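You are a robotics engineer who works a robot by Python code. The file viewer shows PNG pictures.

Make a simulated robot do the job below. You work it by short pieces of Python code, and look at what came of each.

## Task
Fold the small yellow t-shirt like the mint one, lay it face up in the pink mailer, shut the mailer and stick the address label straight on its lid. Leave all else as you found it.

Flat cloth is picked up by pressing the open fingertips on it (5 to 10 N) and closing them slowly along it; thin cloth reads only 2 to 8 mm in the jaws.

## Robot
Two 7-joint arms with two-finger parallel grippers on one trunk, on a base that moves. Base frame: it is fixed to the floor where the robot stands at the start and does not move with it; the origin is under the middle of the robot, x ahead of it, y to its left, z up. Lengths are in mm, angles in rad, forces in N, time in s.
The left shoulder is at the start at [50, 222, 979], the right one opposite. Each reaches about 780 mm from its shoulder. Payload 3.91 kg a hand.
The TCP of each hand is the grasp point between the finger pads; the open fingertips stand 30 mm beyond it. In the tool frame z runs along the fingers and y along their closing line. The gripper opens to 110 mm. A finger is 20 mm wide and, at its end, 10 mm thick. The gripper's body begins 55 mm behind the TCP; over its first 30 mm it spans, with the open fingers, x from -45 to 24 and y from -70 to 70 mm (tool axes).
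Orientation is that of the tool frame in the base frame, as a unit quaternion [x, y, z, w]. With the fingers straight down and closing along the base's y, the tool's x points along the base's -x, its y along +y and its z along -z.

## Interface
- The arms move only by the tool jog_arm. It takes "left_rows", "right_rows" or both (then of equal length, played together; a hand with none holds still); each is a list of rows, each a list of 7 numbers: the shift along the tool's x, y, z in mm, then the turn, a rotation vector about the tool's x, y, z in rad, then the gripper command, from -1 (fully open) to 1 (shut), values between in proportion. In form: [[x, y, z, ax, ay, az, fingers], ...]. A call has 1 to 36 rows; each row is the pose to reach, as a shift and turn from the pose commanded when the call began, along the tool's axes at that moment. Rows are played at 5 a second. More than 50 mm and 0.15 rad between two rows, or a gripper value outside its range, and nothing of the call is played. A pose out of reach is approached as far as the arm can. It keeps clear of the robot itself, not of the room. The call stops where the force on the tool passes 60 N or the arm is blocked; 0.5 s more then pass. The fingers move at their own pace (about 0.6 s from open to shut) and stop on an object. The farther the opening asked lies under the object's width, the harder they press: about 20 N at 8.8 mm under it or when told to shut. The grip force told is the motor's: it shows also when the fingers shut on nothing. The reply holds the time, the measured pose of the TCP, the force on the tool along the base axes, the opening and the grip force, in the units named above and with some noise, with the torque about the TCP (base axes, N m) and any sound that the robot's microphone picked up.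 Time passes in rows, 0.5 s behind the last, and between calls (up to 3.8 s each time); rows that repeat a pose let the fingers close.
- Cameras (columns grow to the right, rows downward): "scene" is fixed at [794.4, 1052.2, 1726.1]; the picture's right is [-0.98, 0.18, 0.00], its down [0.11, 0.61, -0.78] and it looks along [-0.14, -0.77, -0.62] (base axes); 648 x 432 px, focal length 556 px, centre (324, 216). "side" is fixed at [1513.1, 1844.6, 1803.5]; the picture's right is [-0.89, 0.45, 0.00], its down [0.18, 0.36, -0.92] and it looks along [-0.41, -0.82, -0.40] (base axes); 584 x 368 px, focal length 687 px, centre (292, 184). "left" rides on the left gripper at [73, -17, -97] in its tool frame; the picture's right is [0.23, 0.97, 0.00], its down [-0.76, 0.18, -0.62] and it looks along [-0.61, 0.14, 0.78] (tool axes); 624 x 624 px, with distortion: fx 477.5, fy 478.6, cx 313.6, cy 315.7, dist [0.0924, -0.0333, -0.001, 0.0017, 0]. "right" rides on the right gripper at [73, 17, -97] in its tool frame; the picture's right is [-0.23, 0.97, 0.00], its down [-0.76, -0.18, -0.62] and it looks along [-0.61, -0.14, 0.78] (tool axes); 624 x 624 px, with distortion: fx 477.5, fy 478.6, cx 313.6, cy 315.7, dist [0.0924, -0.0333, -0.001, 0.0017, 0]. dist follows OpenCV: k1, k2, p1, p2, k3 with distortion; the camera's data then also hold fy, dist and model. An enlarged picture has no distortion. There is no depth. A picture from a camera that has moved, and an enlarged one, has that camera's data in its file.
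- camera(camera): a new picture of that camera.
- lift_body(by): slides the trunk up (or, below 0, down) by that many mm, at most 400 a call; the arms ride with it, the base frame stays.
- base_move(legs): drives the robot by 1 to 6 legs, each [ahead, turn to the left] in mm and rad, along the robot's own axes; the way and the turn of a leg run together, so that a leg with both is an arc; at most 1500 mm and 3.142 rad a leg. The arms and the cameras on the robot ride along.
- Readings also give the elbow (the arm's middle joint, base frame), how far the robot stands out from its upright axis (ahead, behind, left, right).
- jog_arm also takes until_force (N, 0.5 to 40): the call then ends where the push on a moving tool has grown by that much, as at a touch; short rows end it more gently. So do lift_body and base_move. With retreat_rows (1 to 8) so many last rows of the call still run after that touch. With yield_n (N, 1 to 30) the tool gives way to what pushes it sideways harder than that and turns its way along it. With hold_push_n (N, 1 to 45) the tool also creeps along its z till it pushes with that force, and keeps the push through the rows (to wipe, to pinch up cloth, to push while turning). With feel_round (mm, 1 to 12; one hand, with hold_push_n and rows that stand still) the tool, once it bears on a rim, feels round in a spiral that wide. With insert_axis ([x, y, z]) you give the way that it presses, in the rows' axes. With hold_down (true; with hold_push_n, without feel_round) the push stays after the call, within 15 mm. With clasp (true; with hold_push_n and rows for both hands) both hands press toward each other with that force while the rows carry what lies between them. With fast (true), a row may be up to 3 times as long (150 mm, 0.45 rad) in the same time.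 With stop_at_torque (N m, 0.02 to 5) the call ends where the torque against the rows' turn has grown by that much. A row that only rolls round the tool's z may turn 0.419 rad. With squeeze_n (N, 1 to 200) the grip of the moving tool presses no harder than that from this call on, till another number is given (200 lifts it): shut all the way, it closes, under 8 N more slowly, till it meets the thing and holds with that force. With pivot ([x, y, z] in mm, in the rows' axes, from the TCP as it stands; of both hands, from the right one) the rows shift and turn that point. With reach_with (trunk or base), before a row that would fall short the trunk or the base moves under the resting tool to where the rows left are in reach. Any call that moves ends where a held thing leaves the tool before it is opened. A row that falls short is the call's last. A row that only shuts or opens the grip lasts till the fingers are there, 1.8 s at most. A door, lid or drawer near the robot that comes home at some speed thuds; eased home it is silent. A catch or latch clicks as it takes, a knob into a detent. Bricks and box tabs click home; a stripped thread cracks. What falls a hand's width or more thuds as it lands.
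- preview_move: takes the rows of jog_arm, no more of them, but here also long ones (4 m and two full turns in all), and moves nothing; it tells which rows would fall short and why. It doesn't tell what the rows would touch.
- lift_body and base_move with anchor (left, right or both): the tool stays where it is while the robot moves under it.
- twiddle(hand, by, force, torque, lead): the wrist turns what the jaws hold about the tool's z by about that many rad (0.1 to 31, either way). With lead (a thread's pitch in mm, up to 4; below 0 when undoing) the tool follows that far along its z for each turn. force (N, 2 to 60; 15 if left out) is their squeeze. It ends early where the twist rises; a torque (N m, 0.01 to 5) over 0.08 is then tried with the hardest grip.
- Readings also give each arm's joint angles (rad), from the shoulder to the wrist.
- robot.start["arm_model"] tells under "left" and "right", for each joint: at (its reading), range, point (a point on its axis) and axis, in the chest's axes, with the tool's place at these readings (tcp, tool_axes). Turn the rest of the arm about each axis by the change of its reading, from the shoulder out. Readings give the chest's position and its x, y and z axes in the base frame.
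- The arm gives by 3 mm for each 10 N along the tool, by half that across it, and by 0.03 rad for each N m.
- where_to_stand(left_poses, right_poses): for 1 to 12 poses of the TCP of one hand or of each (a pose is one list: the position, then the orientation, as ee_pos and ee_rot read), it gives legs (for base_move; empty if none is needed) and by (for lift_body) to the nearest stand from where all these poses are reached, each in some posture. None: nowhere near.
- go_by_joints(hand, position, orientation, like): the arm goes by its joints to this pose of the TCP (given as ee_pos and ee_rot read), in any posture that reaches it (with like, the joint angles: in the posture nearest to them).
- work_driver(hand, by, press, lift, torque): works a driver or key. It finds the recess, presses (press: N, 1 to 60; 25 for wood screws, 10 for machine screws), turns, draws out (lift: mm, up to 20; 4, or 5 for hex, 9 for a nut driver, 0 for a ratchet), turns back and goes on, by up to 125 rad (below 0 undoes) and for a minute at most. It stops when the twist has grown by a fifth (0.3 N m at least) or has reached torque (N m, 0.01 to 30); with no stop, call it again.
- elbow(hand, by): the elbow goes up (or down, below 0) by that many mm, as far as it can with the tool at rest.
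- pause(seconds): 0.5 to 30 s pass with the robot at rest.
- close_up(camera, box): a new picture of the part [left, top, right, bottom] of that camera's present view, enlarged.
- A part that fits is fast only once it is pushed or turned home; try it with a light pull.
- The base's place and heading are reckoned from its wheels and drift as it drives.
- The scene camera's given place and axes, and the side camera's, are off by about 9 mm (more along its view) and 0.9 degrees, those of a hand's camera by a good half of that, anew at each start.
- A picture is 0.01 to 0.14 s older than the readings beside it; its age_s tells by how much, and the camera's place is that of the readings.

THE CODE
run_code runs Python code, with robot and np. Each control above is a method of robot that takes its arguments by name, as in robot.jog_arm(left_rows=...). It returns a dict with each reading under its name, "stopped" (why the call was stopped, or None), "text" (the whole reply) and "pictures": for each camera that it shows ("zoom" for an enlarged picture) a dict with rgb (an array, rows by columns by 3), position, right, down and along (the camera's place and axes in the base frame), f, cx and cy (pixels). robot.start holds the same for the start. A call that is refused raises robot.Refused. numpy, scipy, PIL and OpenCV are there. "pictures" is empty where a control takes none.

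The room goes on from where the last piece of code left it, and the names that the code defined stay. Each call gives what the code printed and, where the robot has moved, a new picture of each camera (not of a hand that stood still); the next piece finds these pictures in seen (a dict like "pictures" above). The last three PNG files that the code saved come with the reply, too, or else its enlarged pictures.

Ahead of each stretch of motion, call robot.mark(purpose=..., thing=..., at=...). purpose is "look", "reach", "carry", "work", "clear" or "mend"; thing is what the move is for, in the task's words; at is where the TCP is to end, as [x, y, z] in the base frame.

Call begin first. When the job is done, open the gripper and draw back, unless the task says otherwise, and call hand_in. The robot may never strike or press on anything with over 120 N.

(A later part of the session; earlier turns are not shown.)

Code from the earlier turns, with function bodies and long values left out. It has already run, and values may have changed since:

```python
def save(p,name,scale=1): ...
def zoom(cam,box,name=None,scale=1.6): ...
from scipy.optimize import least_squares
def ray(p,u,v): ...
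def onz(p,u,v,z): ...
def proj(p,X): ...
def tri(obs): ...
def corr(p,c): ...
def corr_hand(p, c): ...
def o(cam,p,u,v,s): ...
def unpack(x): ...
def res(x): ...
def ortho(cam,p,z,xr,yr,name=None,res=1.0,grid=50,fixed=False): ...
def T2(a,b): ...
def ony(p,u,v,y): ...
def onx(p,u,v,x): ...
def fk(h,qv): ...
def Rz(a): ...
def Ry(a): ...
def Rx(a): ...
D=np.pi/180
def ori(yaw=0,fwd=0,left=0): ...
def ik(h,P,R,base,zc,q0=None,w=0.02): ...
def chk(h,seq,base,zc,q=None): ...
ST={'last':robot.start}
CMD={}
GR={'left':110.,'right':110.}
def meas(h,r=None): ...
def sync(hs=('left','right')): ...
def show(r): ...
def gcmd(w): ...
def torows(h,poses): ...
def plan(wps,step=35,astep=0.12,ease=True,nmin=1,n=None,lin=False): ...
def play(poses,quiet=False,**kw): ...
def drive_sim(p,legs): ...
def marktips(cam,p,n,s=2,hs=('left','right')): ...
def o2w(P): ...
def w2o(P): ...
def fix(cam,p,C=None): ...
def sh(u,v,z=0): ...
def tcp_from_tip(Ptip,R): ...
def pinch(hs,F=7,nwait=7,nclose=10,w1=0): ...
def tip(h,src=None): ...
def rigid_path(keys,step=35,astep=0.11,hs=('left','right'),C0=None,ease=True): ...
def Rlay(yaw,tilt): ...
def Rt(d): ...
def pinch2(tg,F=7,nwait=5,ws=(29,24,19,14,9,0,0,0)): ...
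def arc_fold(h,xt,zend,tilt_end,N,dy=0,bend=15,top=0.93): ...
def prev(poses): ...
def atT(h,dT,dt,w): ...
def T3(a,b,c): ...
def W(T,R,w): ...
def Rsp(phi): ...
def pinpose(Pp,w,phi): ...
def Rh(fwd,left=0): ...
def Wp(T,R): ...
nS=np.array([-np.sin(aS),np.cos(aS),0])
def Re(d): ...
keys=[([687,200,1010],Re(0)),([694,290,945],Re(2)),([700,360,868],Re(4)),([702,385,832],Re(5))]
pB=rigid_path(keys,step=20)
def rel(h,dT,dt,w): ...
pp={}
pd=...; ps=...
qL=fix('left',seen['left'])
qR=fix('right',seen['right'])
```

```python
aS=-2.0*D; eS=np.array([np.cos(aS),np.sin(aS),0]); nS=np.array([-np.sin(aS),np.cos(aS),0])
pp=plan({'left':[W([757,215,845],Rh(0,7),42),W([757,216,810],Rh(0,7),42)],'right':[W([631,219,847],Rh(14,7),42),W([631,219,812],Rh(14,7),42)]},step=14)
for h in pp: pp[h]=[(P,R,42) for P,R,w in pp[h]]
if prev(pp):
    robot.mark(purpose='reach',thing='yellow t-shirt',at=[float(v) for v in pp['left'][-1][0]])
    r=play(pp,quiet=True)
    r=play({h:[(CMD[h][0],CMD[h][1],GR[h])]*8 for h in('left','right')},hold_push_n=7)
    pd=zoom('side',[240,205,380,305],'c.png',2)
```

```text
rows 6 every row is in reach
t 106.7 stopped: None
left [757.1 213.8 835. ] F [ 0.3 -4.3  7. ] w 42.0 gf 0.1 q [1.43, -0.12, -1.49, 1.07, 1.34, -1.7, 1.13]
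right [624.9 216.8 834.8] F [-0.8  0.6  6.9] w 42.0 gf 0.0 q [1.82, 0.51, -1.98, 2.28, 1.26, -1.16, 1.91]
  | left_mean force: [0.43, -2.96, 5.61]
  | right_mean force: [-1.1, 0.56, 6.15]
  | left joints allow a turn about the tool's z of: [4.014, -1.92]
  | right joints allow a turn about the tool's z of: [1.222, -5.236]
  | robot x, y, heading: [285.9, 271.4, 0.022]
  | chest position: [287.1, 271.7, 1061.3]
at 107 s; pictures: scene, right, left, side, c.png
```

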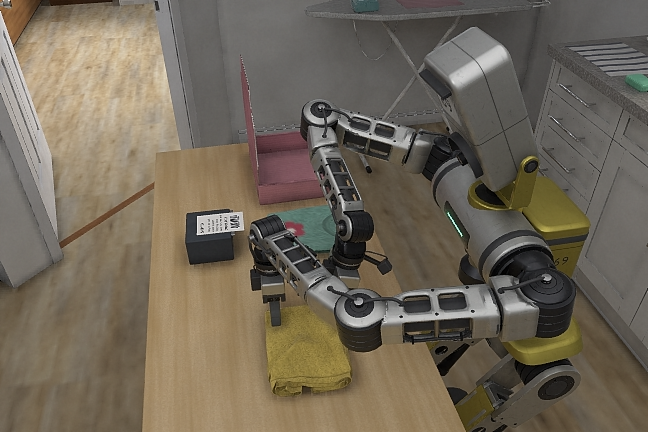

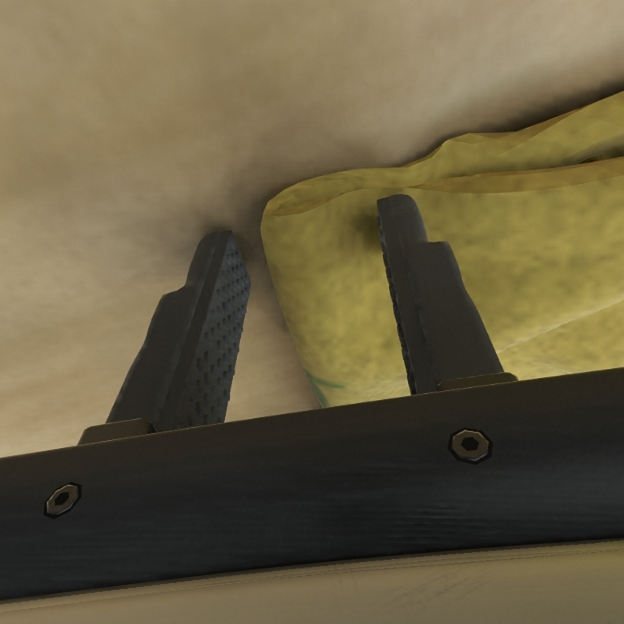

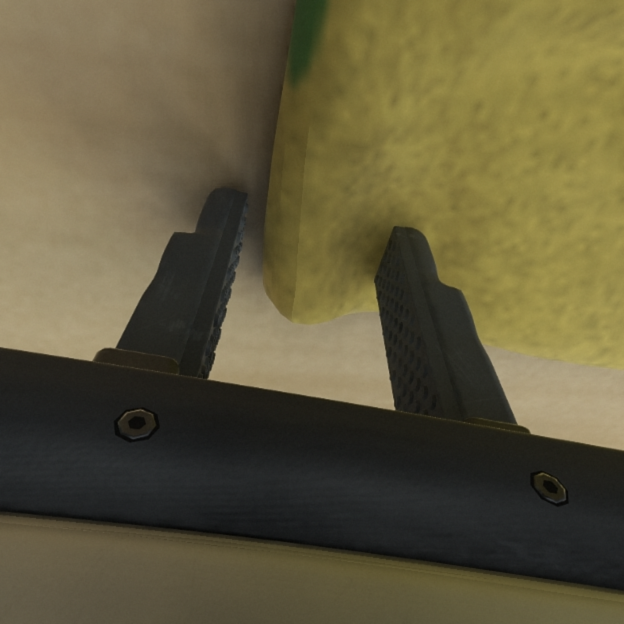

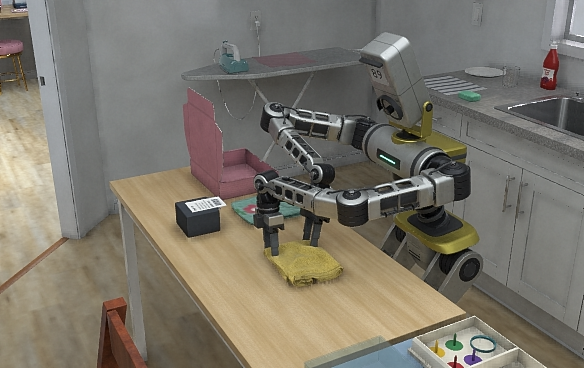

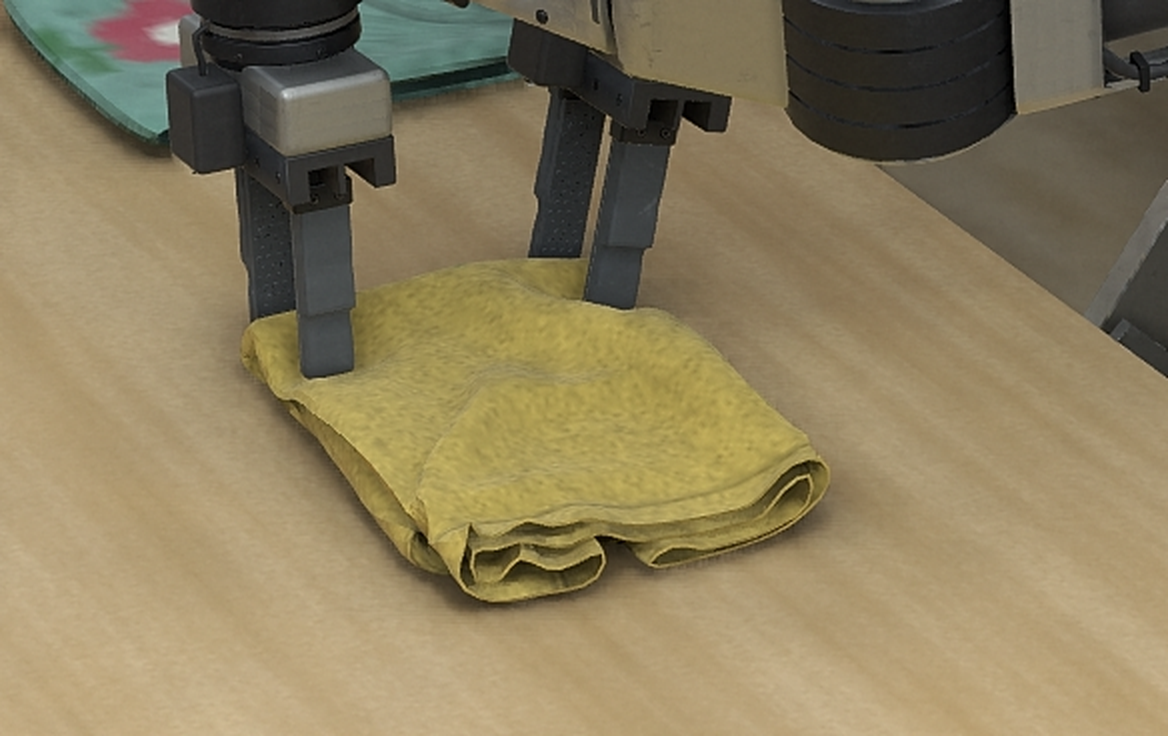

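```python
robot.mark(purpose='reach',thing='folded yellow t-shirt',at=[757,226,834])
r=pinch2({'left':(None,0.7*nS),'right':(None,0.7*nS)},F=7,nwait=1,ws=(38,34,30,26,22,18,14,10,0,0,0))
p=zoom('right',[200,110,420,330],'a.png',1.2)
p=zoom('left',[200,110,420,330],'b.png',1.2)
```

```text
t 110.1 stopped: None
left [756.6 225.8 837.8] F [-0.4 -1.9  6.6] w 9.0 gf 20.2 q [1.42, -0.07, -1.48, 1.13, 1.35, -1.71, 1.13]
right [626.6 229.8 836.7] F [ 0.7 -0.4  9.1] w 7.2 gf 16.5 q [1.81, 0.47, -1.96, 2.25, 1.26, -1.17, 1.93]
  | left_mean force: [-0.92, -2.22, 7.3]
  | right_mean force: [1.08, 0.01, 8.97]
  | left joints allow a turn about the tool's z of: [4.014, -1.92]
  | right joints allow a turn about the tool's z of: [1.222, -5.236]
  | robot x, y, heading: [285.9, 271.4, 0.022]
  | chest position: [287.0, 271.6, 1061.3]
at 111 s; pictures: scene, right, left, side, a.png, b.png
```

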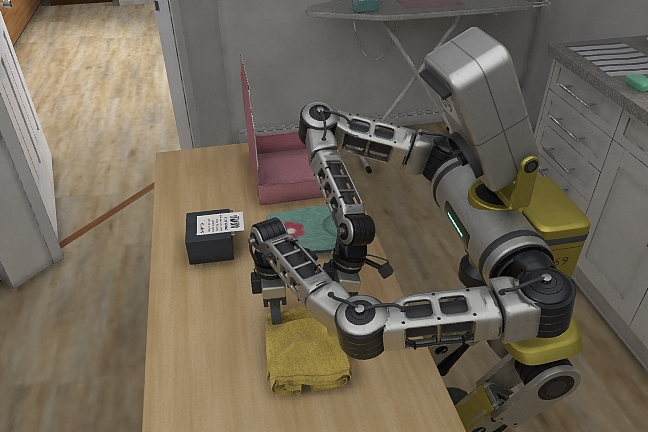

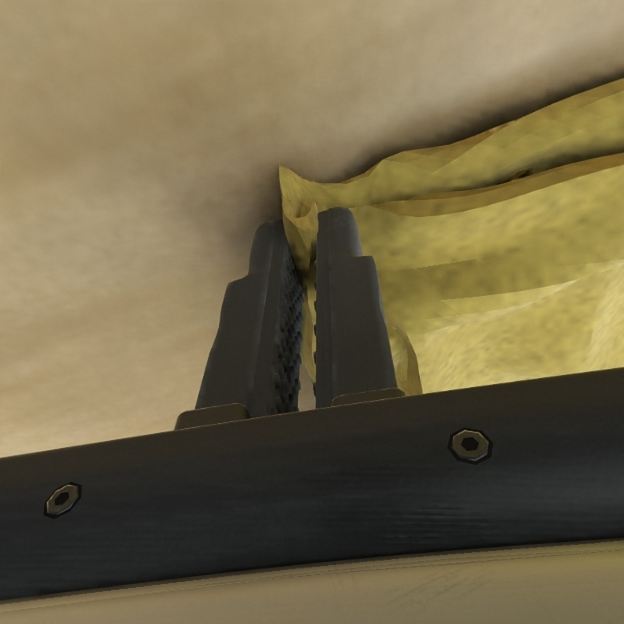

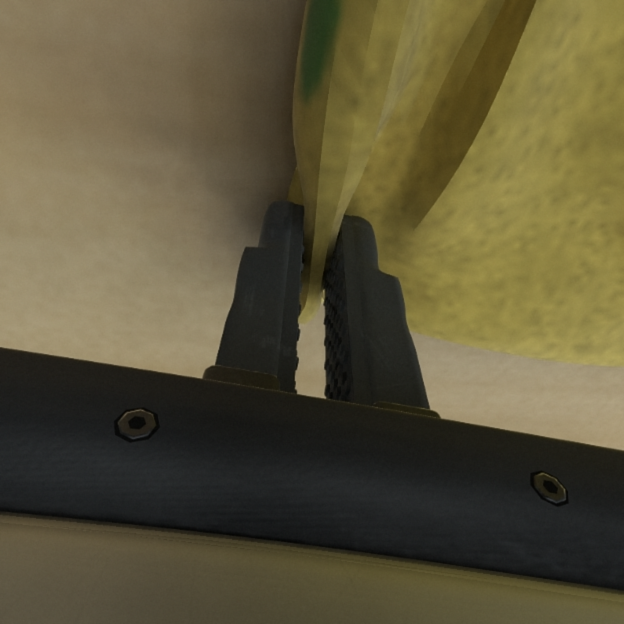

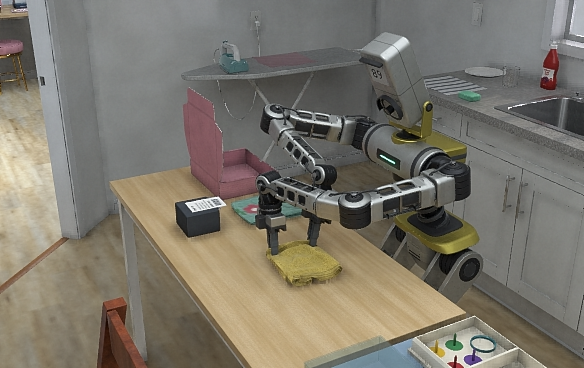

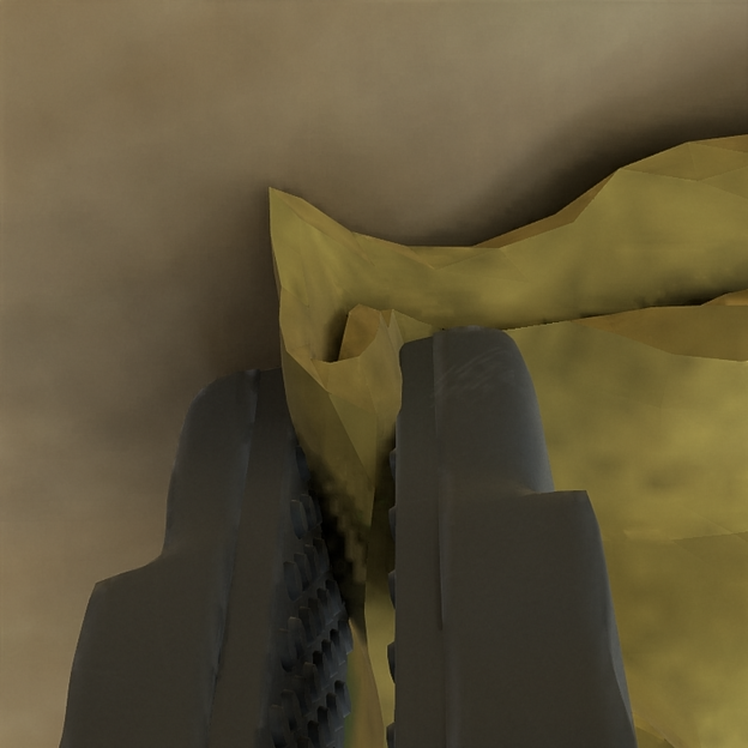

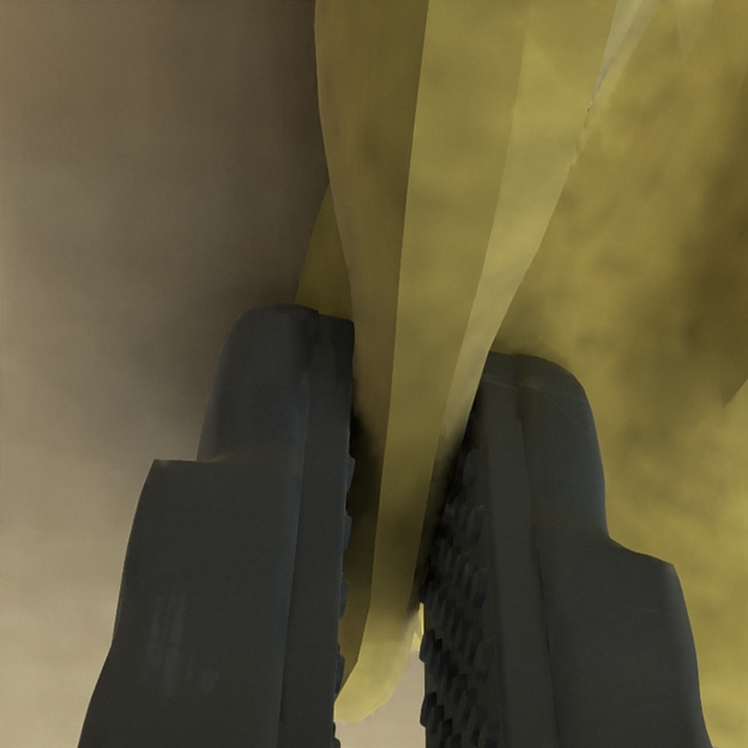

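```python
C0=(tip('left')+tip('right'))/2; print(C0)
keys=[(C0+[0,8,45],Re(3)),(C0+[-14,28,135],Re(8)),(C0+[-42,40,205],Re(11))]
pA=rigid_path(keys,step=20)
if prev(pA):
    robot.mark(purpose='carry',thing='folded yellow t-shirt',at=[float(v) for v in pA['left'][-1][0]+[0,0,100]])
    r=play(pA,quiet=True); print(r['stopped'])
    r=show(robot.lift_body(by=100)); sync()
    pd=zoom('side',[230,110,400,280],'c.png',2)
```

```text
[695.4 231.3 807.9]
rows 14 every row is in reach
None
t 119.5 stopped: None
left [ 716.8  272.3 1138.2] F [ 0.2 -1.  -0.4] w 7.8 gf 18.2 q [1.86, 0.2, -1.4, 1.43, 1.85, -1.77, 1.24]
right [ 585.7  276.1 1137.4] F [ 1.3  1.4 -2.7] w 6.9 gf 16.8 q [2.21, 0.24, -1.55, 2.0, 1.99, -1.6, 1.79]
  | robot x, y, heading: [285.9, 271.4, 0.022]
  | chest position: [287.9, 271.8, 1161.6]
at 120 s; pictures: scene, right, left, side, c.png
```

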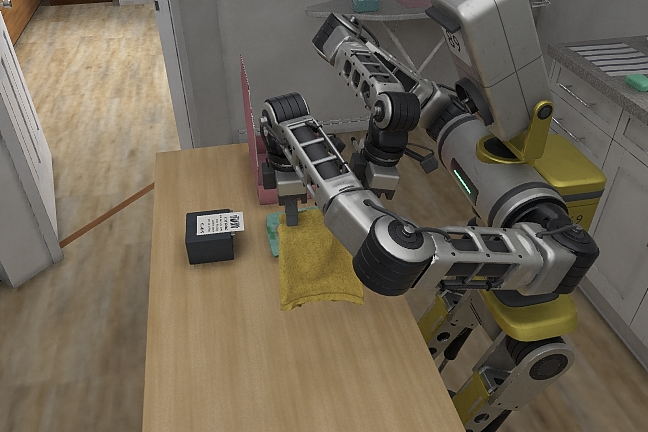

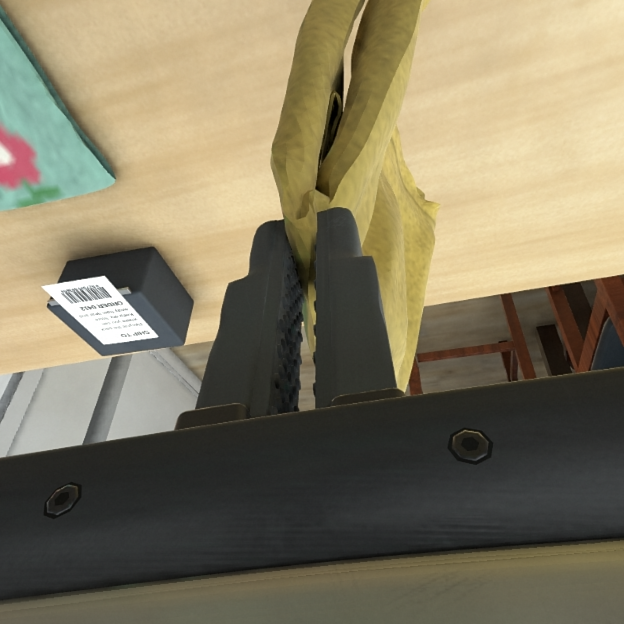

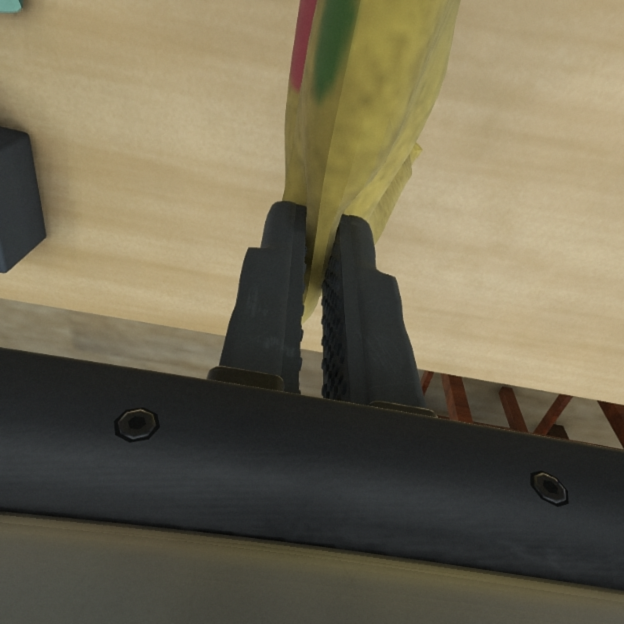

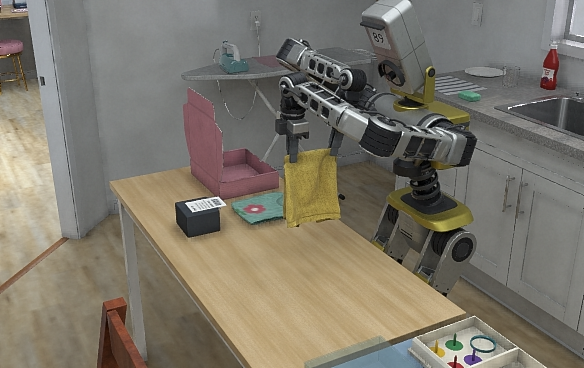

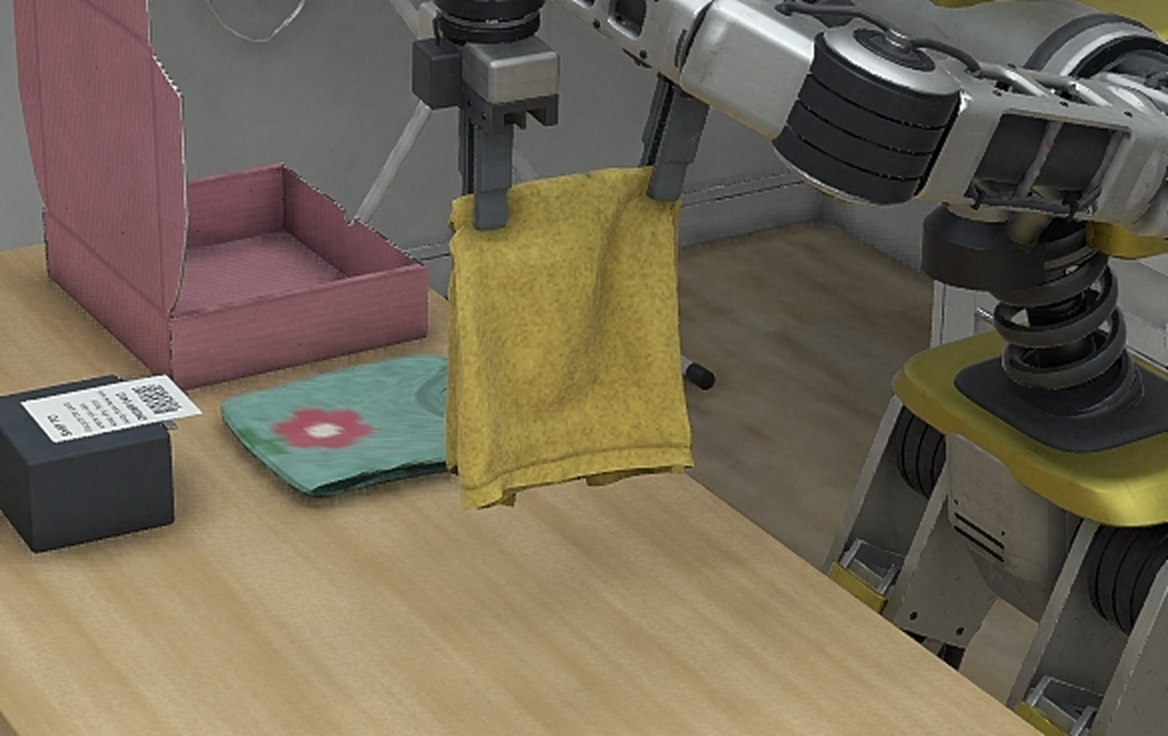

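```python
p0=ST['last']['robot x, y, heading']; tgt=np.array([220,-331,0.031])
def L(v): return [[-120,-0.8],[60,float(v[0])],[float(v[1]),0],[90,float(v[2])]]
s=least_squares(lambda v:(drive_sim(p0,L(v))-tgt)*[1,1,300],[-.8,500,1.6]).x
legs=L(s); print(legs)
p=np.array(p0); worst=[]
for d,t in legs:
    for i in range(10):
        p=drive_sim(p,[[d/10,t/10]])
        hips=[p[:2]+Rz(p[2])[:2,:2]@v for v in ([-200,195],[-290,100],[130,200],[130,-200])]
        hand=p[:2]+Rz(p[2])[:2,:2]@[480,0]
        worst.append((max(h[0] for h in hips),hand[0],hand[1]))
    print(p)
print(np.max(worst,0))
robot.mark(purpose='carry',thing='folded yellow t-shirt',at=[650,-325,1138])
r=show(robot.base_move(legs=legs)); sync()
```

```text
[[-120, -0.8], [60, -0.8558723477462598], [534.7843787311818, 0], [90, 1.6648723477462597]]
[177.3 314.5  -0.8]
[198.1 260.2  -1.6]
[ 164.4 -273.6   -1.6]
[ 220. -331.    0.]
[427.9 753.1 243.8]
t 131.8 stopped: None
left [ 641.8 -332.8 1139. ] F [0.5 0.2 0.7] w 7.5 gf 17.1 q [1.86, 0.21, -1.39, 1.43, 1.85, -1.77, 1.24]
right [ 510.9 -327.8 1138.5] F [ 0.8  1.9 -1.8] w 6.6 gf 15.7 q [2.21, 0.24, -1.54, 2.0, 1.99, -1.6, 1.79]
  | robot x, y, heading: [213.5, -326.7, 0.009]
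  | chest position: [213.0, -328.6, 1161.6]
at 132 s; pictures: scene, right, left, side
```

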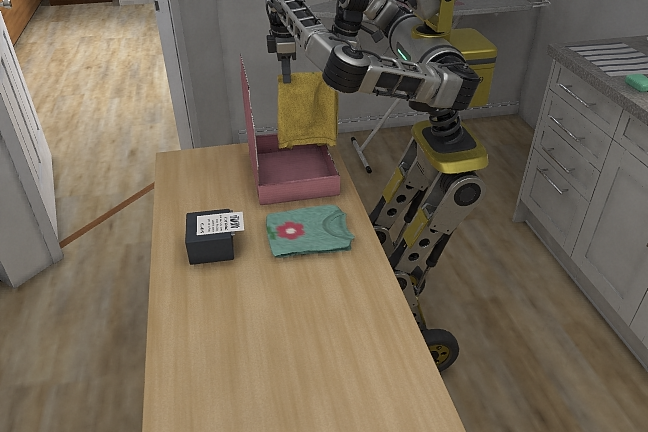

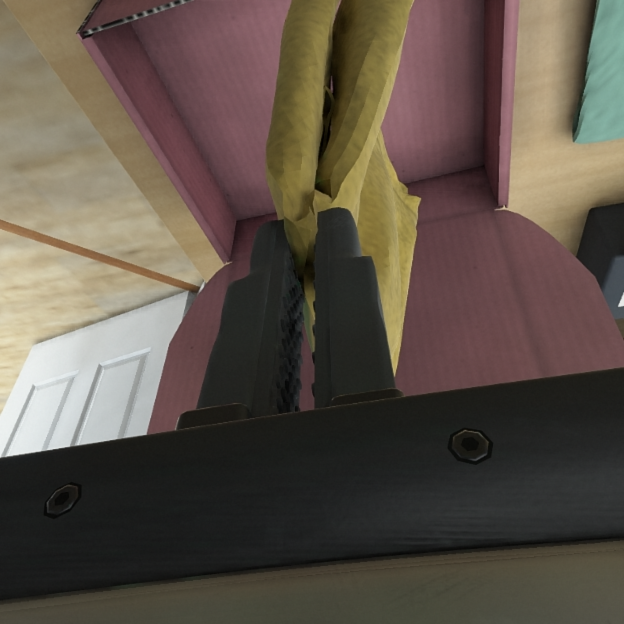

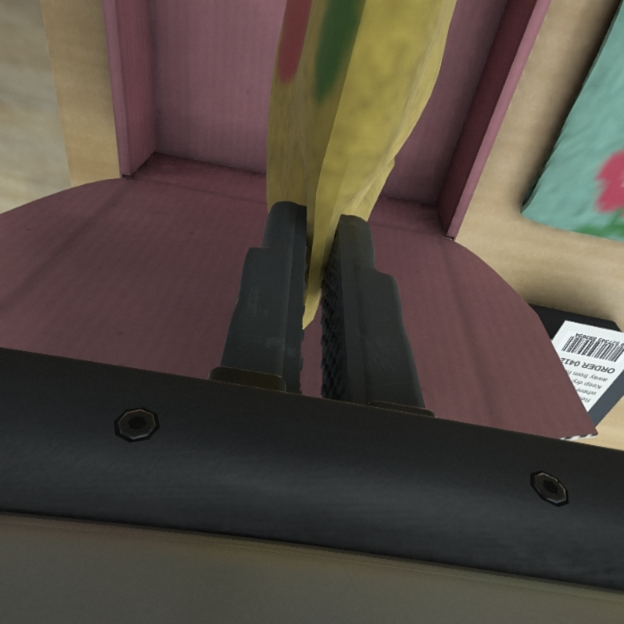

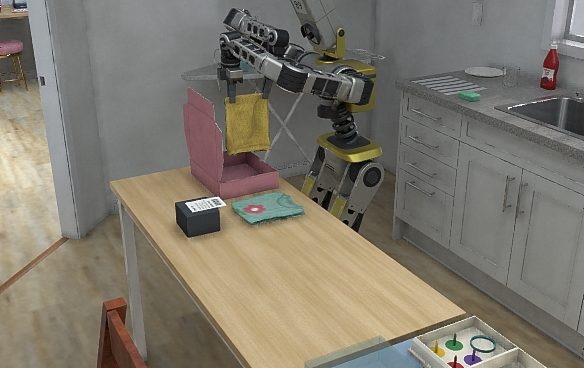

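```python
A2=dict(seen)
qL=fix('left',seen['left']); qR=fix('right',seen['right'])
print('label near-right corner',onz(qL,566,320,876),'(world 808.7,-91.6)')
print('FR top outer',onz(qR,79,35,865),'(world 537.9,-498.5)')
print('BL top outer',tri([(qL,455,238),(qR,507,208)]),onz(qL,455,238,866),onz(qR,507,208,866))
print('BR top outer',tri([(qL,121,177),(qR,224,263)]),onz(qL,121,177,866),onz(qR,224,263,866))
print('BL floor inner',tri([(qL,437,205),(qR,484,166)]),'BR floor inner',tri([(qL,156,152),(qR,236,220)]))
g1=zoom('scene',[255,50,363,122],'g1.png',2)
g2=zoom('side',[205,70,302,131],'g2.png',2)
def o2w(P): return np.array(P,float)
marktips('scene',g1,'g1.png');marktips('side',g2,'g2.png')
```

```text
label near-right corner [797.4 -89.5 876. ] (world 808.7,-91.6)
FR top outer [ 524.2 -497.8  865. ] (world 537.9,-498.5)
BL top outer (array([ 741.7, -212.7,  873.2]), [0.4, 0.4]) [ 745.2 -209.8  866. ] [ 748.4 -211.2  866. ]
BR top outer (array([ 756.8, -494.5,  860.3]), [1.5, 1.5]) [ 754.2 -490.6  866. ] [ 751.2 -492.9  866. ]
BL floor inner (array([ 743.1, -219.5,  808.4]), [1.2, 1.2]) BR floor inner (array([ 756.2, -487.3,  795.3]), [2.0, 2.0])
at 137 s; pictures: g1.png, g2.png
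```

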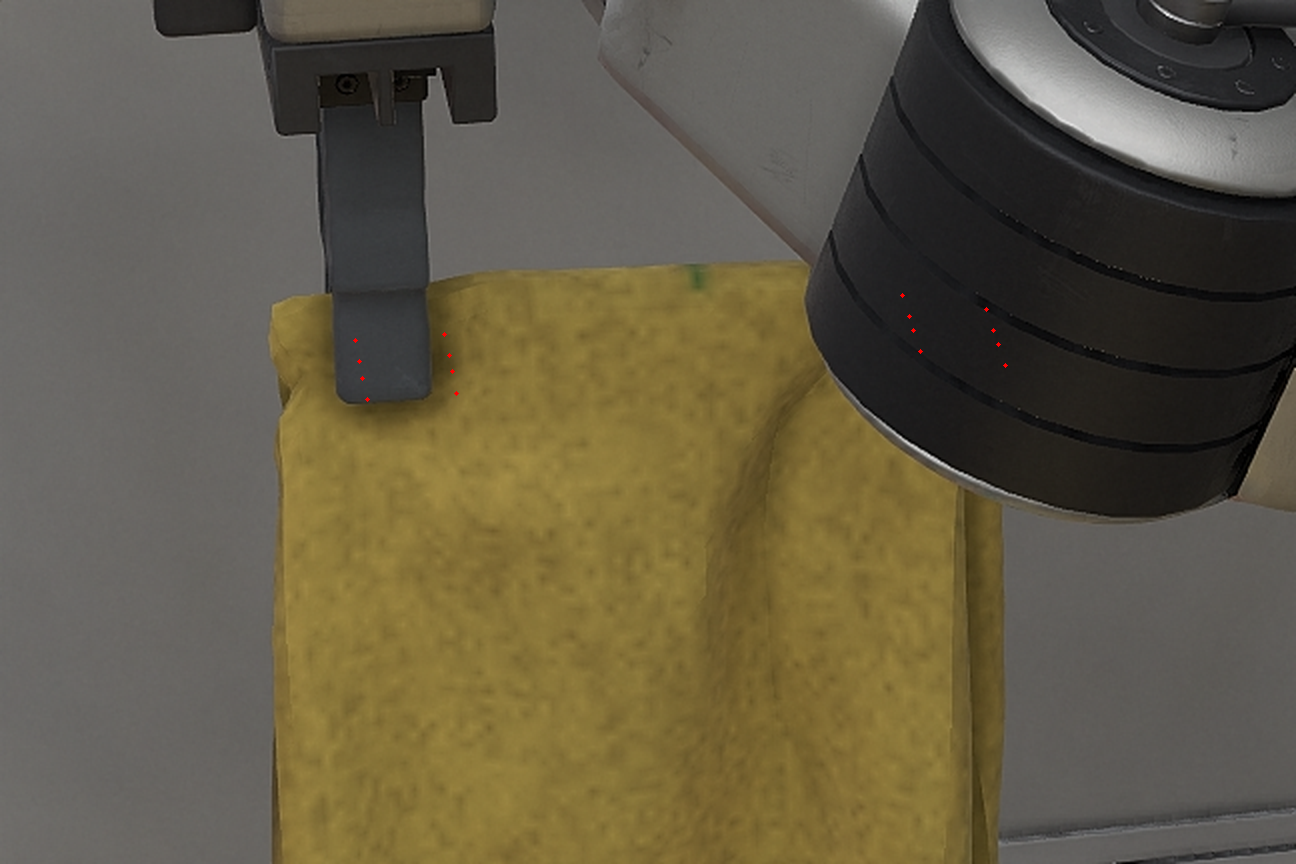

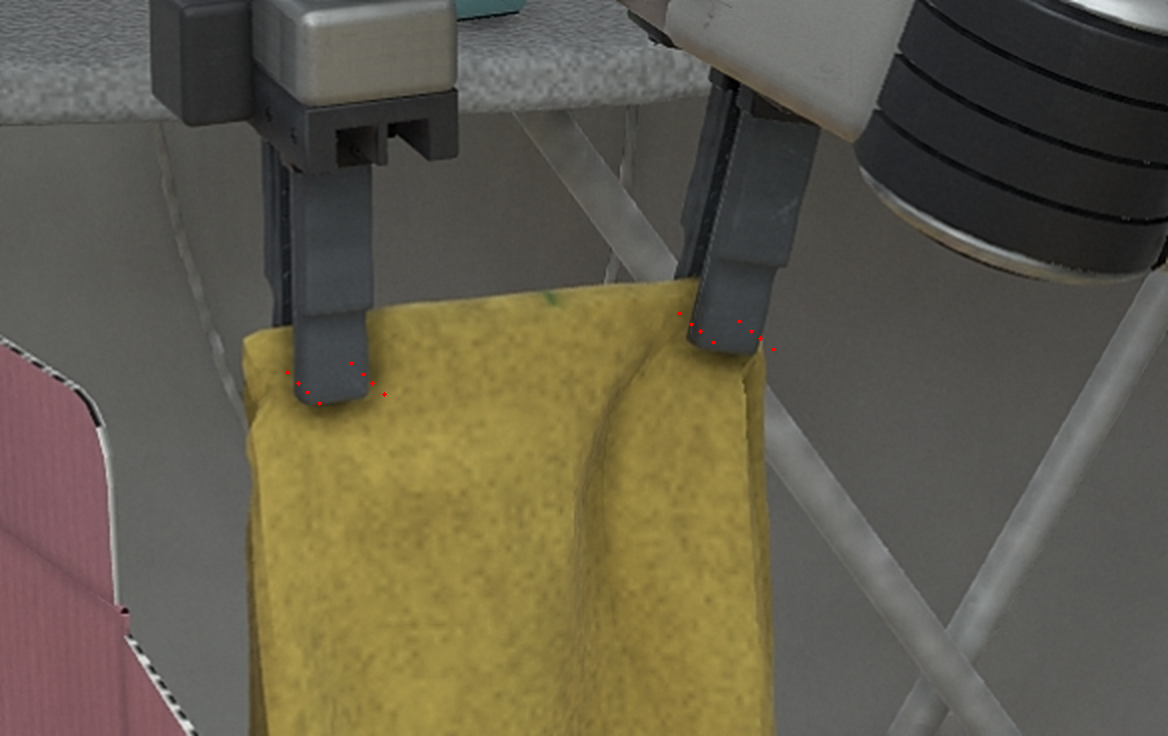

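```python
ODO=np.array([-12.,1.5,-0.003])
BA=0.030; BC=np.array([635.,-354.3,0])
def bx(x,y,z): return BC+Rz(BA)@[x,y,0]+[0,0,z]
def tobox(P): return Rz(-BA)@(np.array(P,float)-BC)
sep=np.linalg.norm(tip('left')-tip('right')); print(sep,tobox(tip('left')),tobox(tip('right')))
def pairW(x,y,z,side,fl=5,fr=18,w=0):
    return {'left':W(bx(x+sep/2,y,z),Rz(BA)@ori(0,fl,-side),w),'right':W(bx(x-sep/2,y,z),Rz(BA)@ori(0,fr,-side),w)}
def seq(lst): return {h:[d[h] for d in lst] for h in('left','right')}
XP=-9
wA=[pairW(XP-6,-70,1100,4,4,17),pairW(XP,-96,1070,4),pairW(XP,-100,1022,4)]
wB=[pairW(XP,-94,1008,4),pairW(XP,-68,998,5),pairW(XP,-10,955,7),pairW(XP,55,885,10),pairW(XP,88,832,12)]
pA=plan(seq(wA),step=18)
ok=prev(pA); prev(plan(seq(wA+wB),step=20))
if ok:
    robot.mark(purpose='carry',thing='folded yellow t-shirt',at=[float(v) for v in pA['left'][-1][0]])
    r=play(pA)
    b1n=zoom('scene',[225,60,365,210],'a.png',2)
    b2n=zoom('side',[170,90,290,205],'b.png',2)
```

```text
123.668031869446 [   7.2   19.1 1109.1] [-116.2   27.7 1109.4]
rows 13 every row is in reach
rows 28 every row is in reach
t 144.3 stopped: None
left [ 688.5 -450.  1051.4] F [ 1.6 -0.2  0.9] w 7.2 gf 17.6 q [1.74, -0.2, -1.54, 0.99, 1.66, -1.57, 1.21]
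right [ 558.6 -454.5 1050.7] F [ 0.2  1.4 -2.2] w 6.6 gf 16.0 q [2.02, 0.73, -1.73, 2.34, 1.59, -1.51, 1.56]
  | left joints allow a turn about the tool's z of: [4.189, -1.745]
  | right joints allow a turn about the tool's z of: [1.396, -4.538]
  | robot x, y, heading: [213.5, -326.7, 0.009]
  | chest position: [213.1, -328.4, 1161.2]
at 145 s; pictures: scene, right, left, side, a.png, b.png
```

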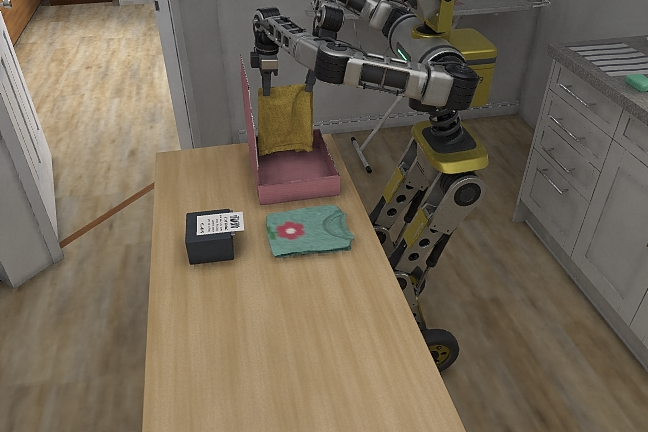

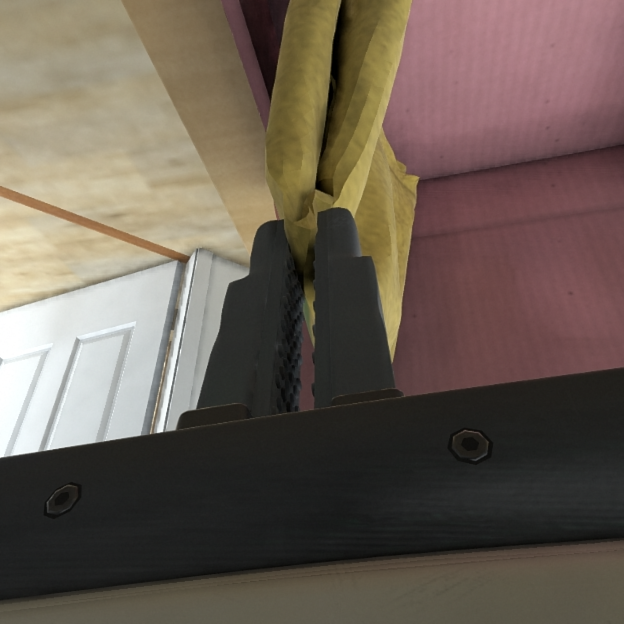

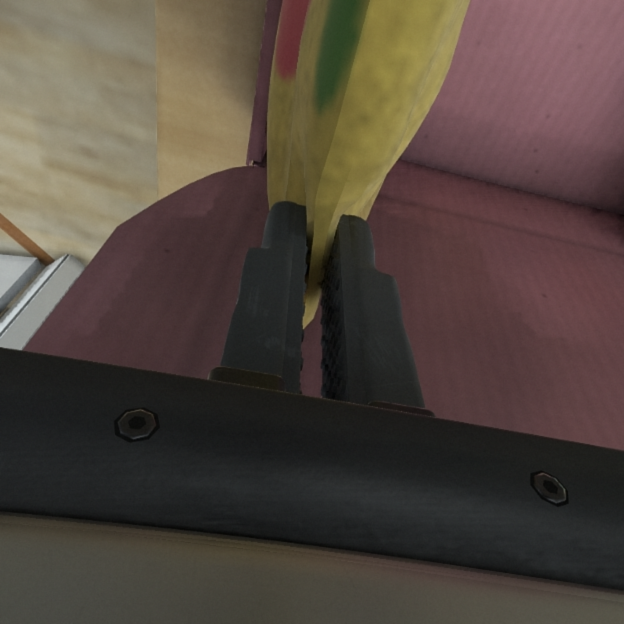

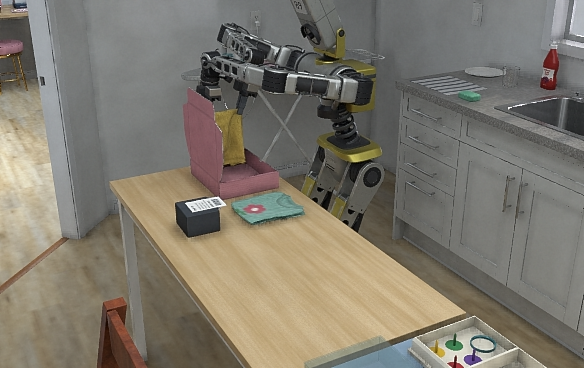

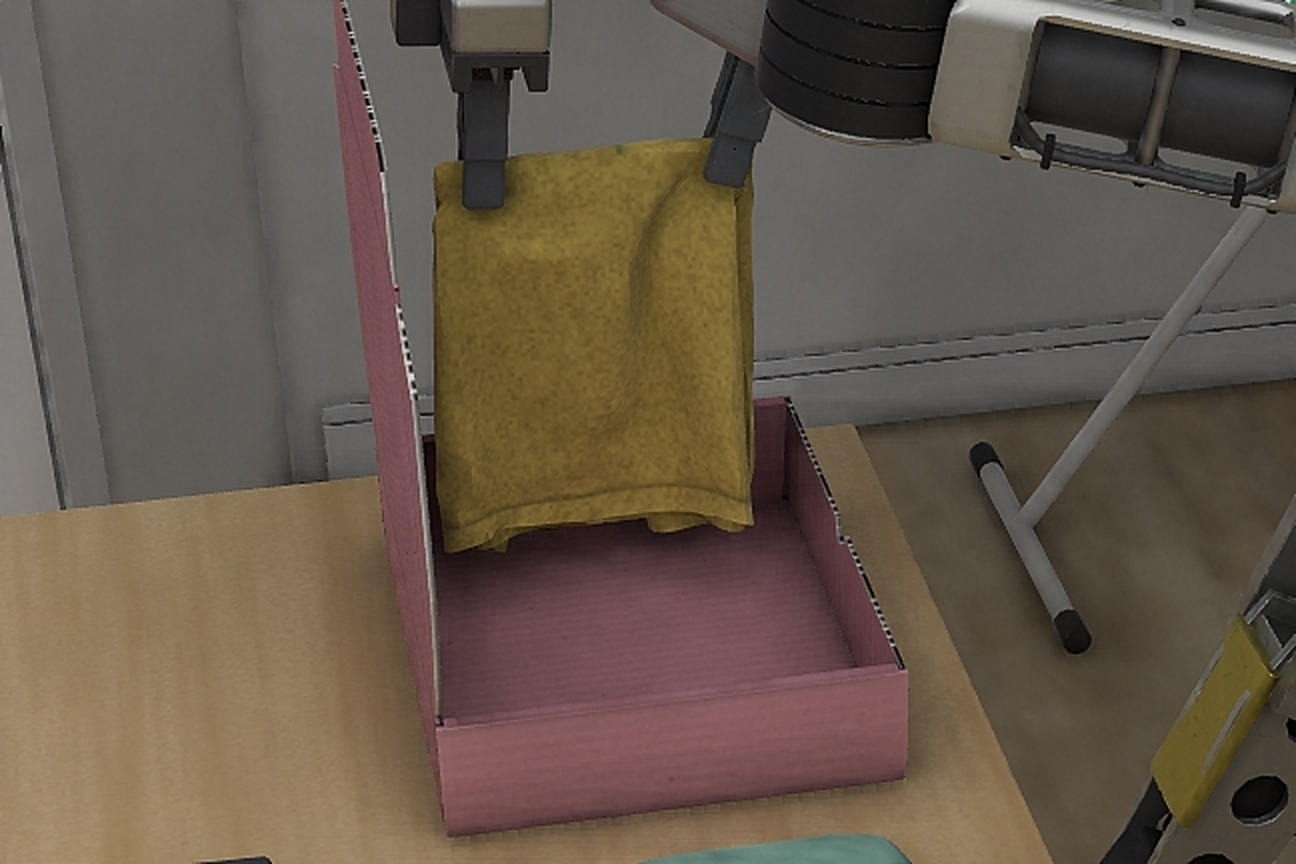

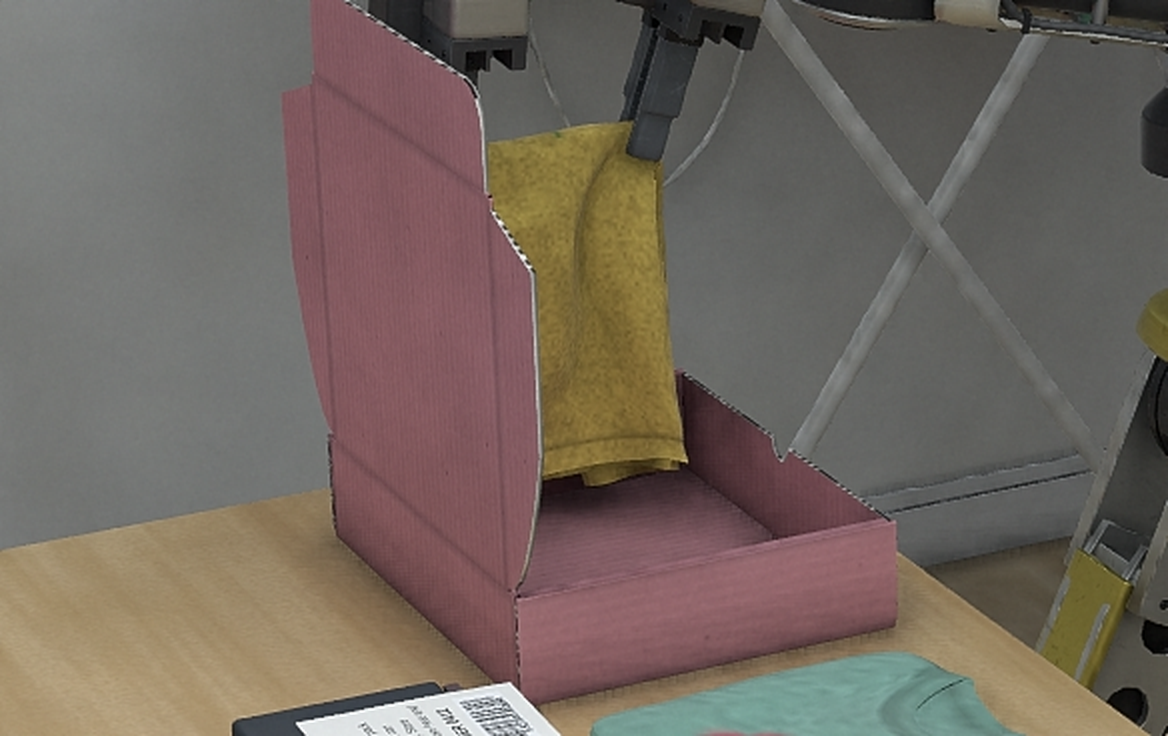

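```python
X_,e_=tri([(fix('scene',b1n),752/2,526/2),(fix('side',b2n),688/2,462/2)]); print(tobox(X_),e_)
X_,e_=tri([(fix('scene',b1n),650/2,531/2),(fix('side',b2n),588/2,485/2)]); print(tobox(X_),e_)
X_,e_=tri([(fix('scene',b1n),447/2,552/2),(fix('right',seen['right']),418,177)]); print(tobox(X_),e_)
```

```text
[-73.9 -46.  843.5] [0.9, 0.9]
[-24.2 -81.4 826.1] [0.9, 0.9]
[ 84.1 -54.  838.6] [5.7, 5.7]
at 145 s; pictures: none, as the robot has not moved
```

```python
def onbx(p,u,v,x):
    o_,d=ray(p,u,v); ob=tobox(o_); db=Rz(-BA)@d; return ob+db*(x-ob[0])/db[0]
def onby(p,u,v,y):
    o_,d=ray(p,u,v); ob=tobox(o_); db=Rz(-BA)@d; return ob+db*(y-ob[1])/db[1]
qR=fix('right',seen['right'])
for u,v in[(268,150),(280,50),(293,2)]: print('collar side',onbx(qR,u,v,-85))
for u,v in[(360,170),(385,100),(411,2)]: print('hem side',onbx(qR,u,v,-80))
for u,v in[(418,177),(402,310),(385,135)]: print('far',onbx(qR,u,v,72))
h1=zoom('scene',[250,125,322,173],'a.png',2)
h2=zoom('side',[210,140,270,178],'b.png',2)
h3=zoom('right',[250,0,500,250],'c.png',1.4)
```

```text
collar side [ -85.  -110.7  993.3]
collar side [ -85.  -108.6  938.4]
collar side [ -85.  -104.2  906.1]
hem side [ -80.   -82.8 1004. ]
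hem side [-80.  -72.9 973.1]
hem side [-80.  -58.9 917.8]
far [ 72.  -52.4 844.2]
far [ 72.  -75.  956.8]
far [ 72.  -72.1 790.9]
at 145 s; pictures: a.png, b.png, c.png
```

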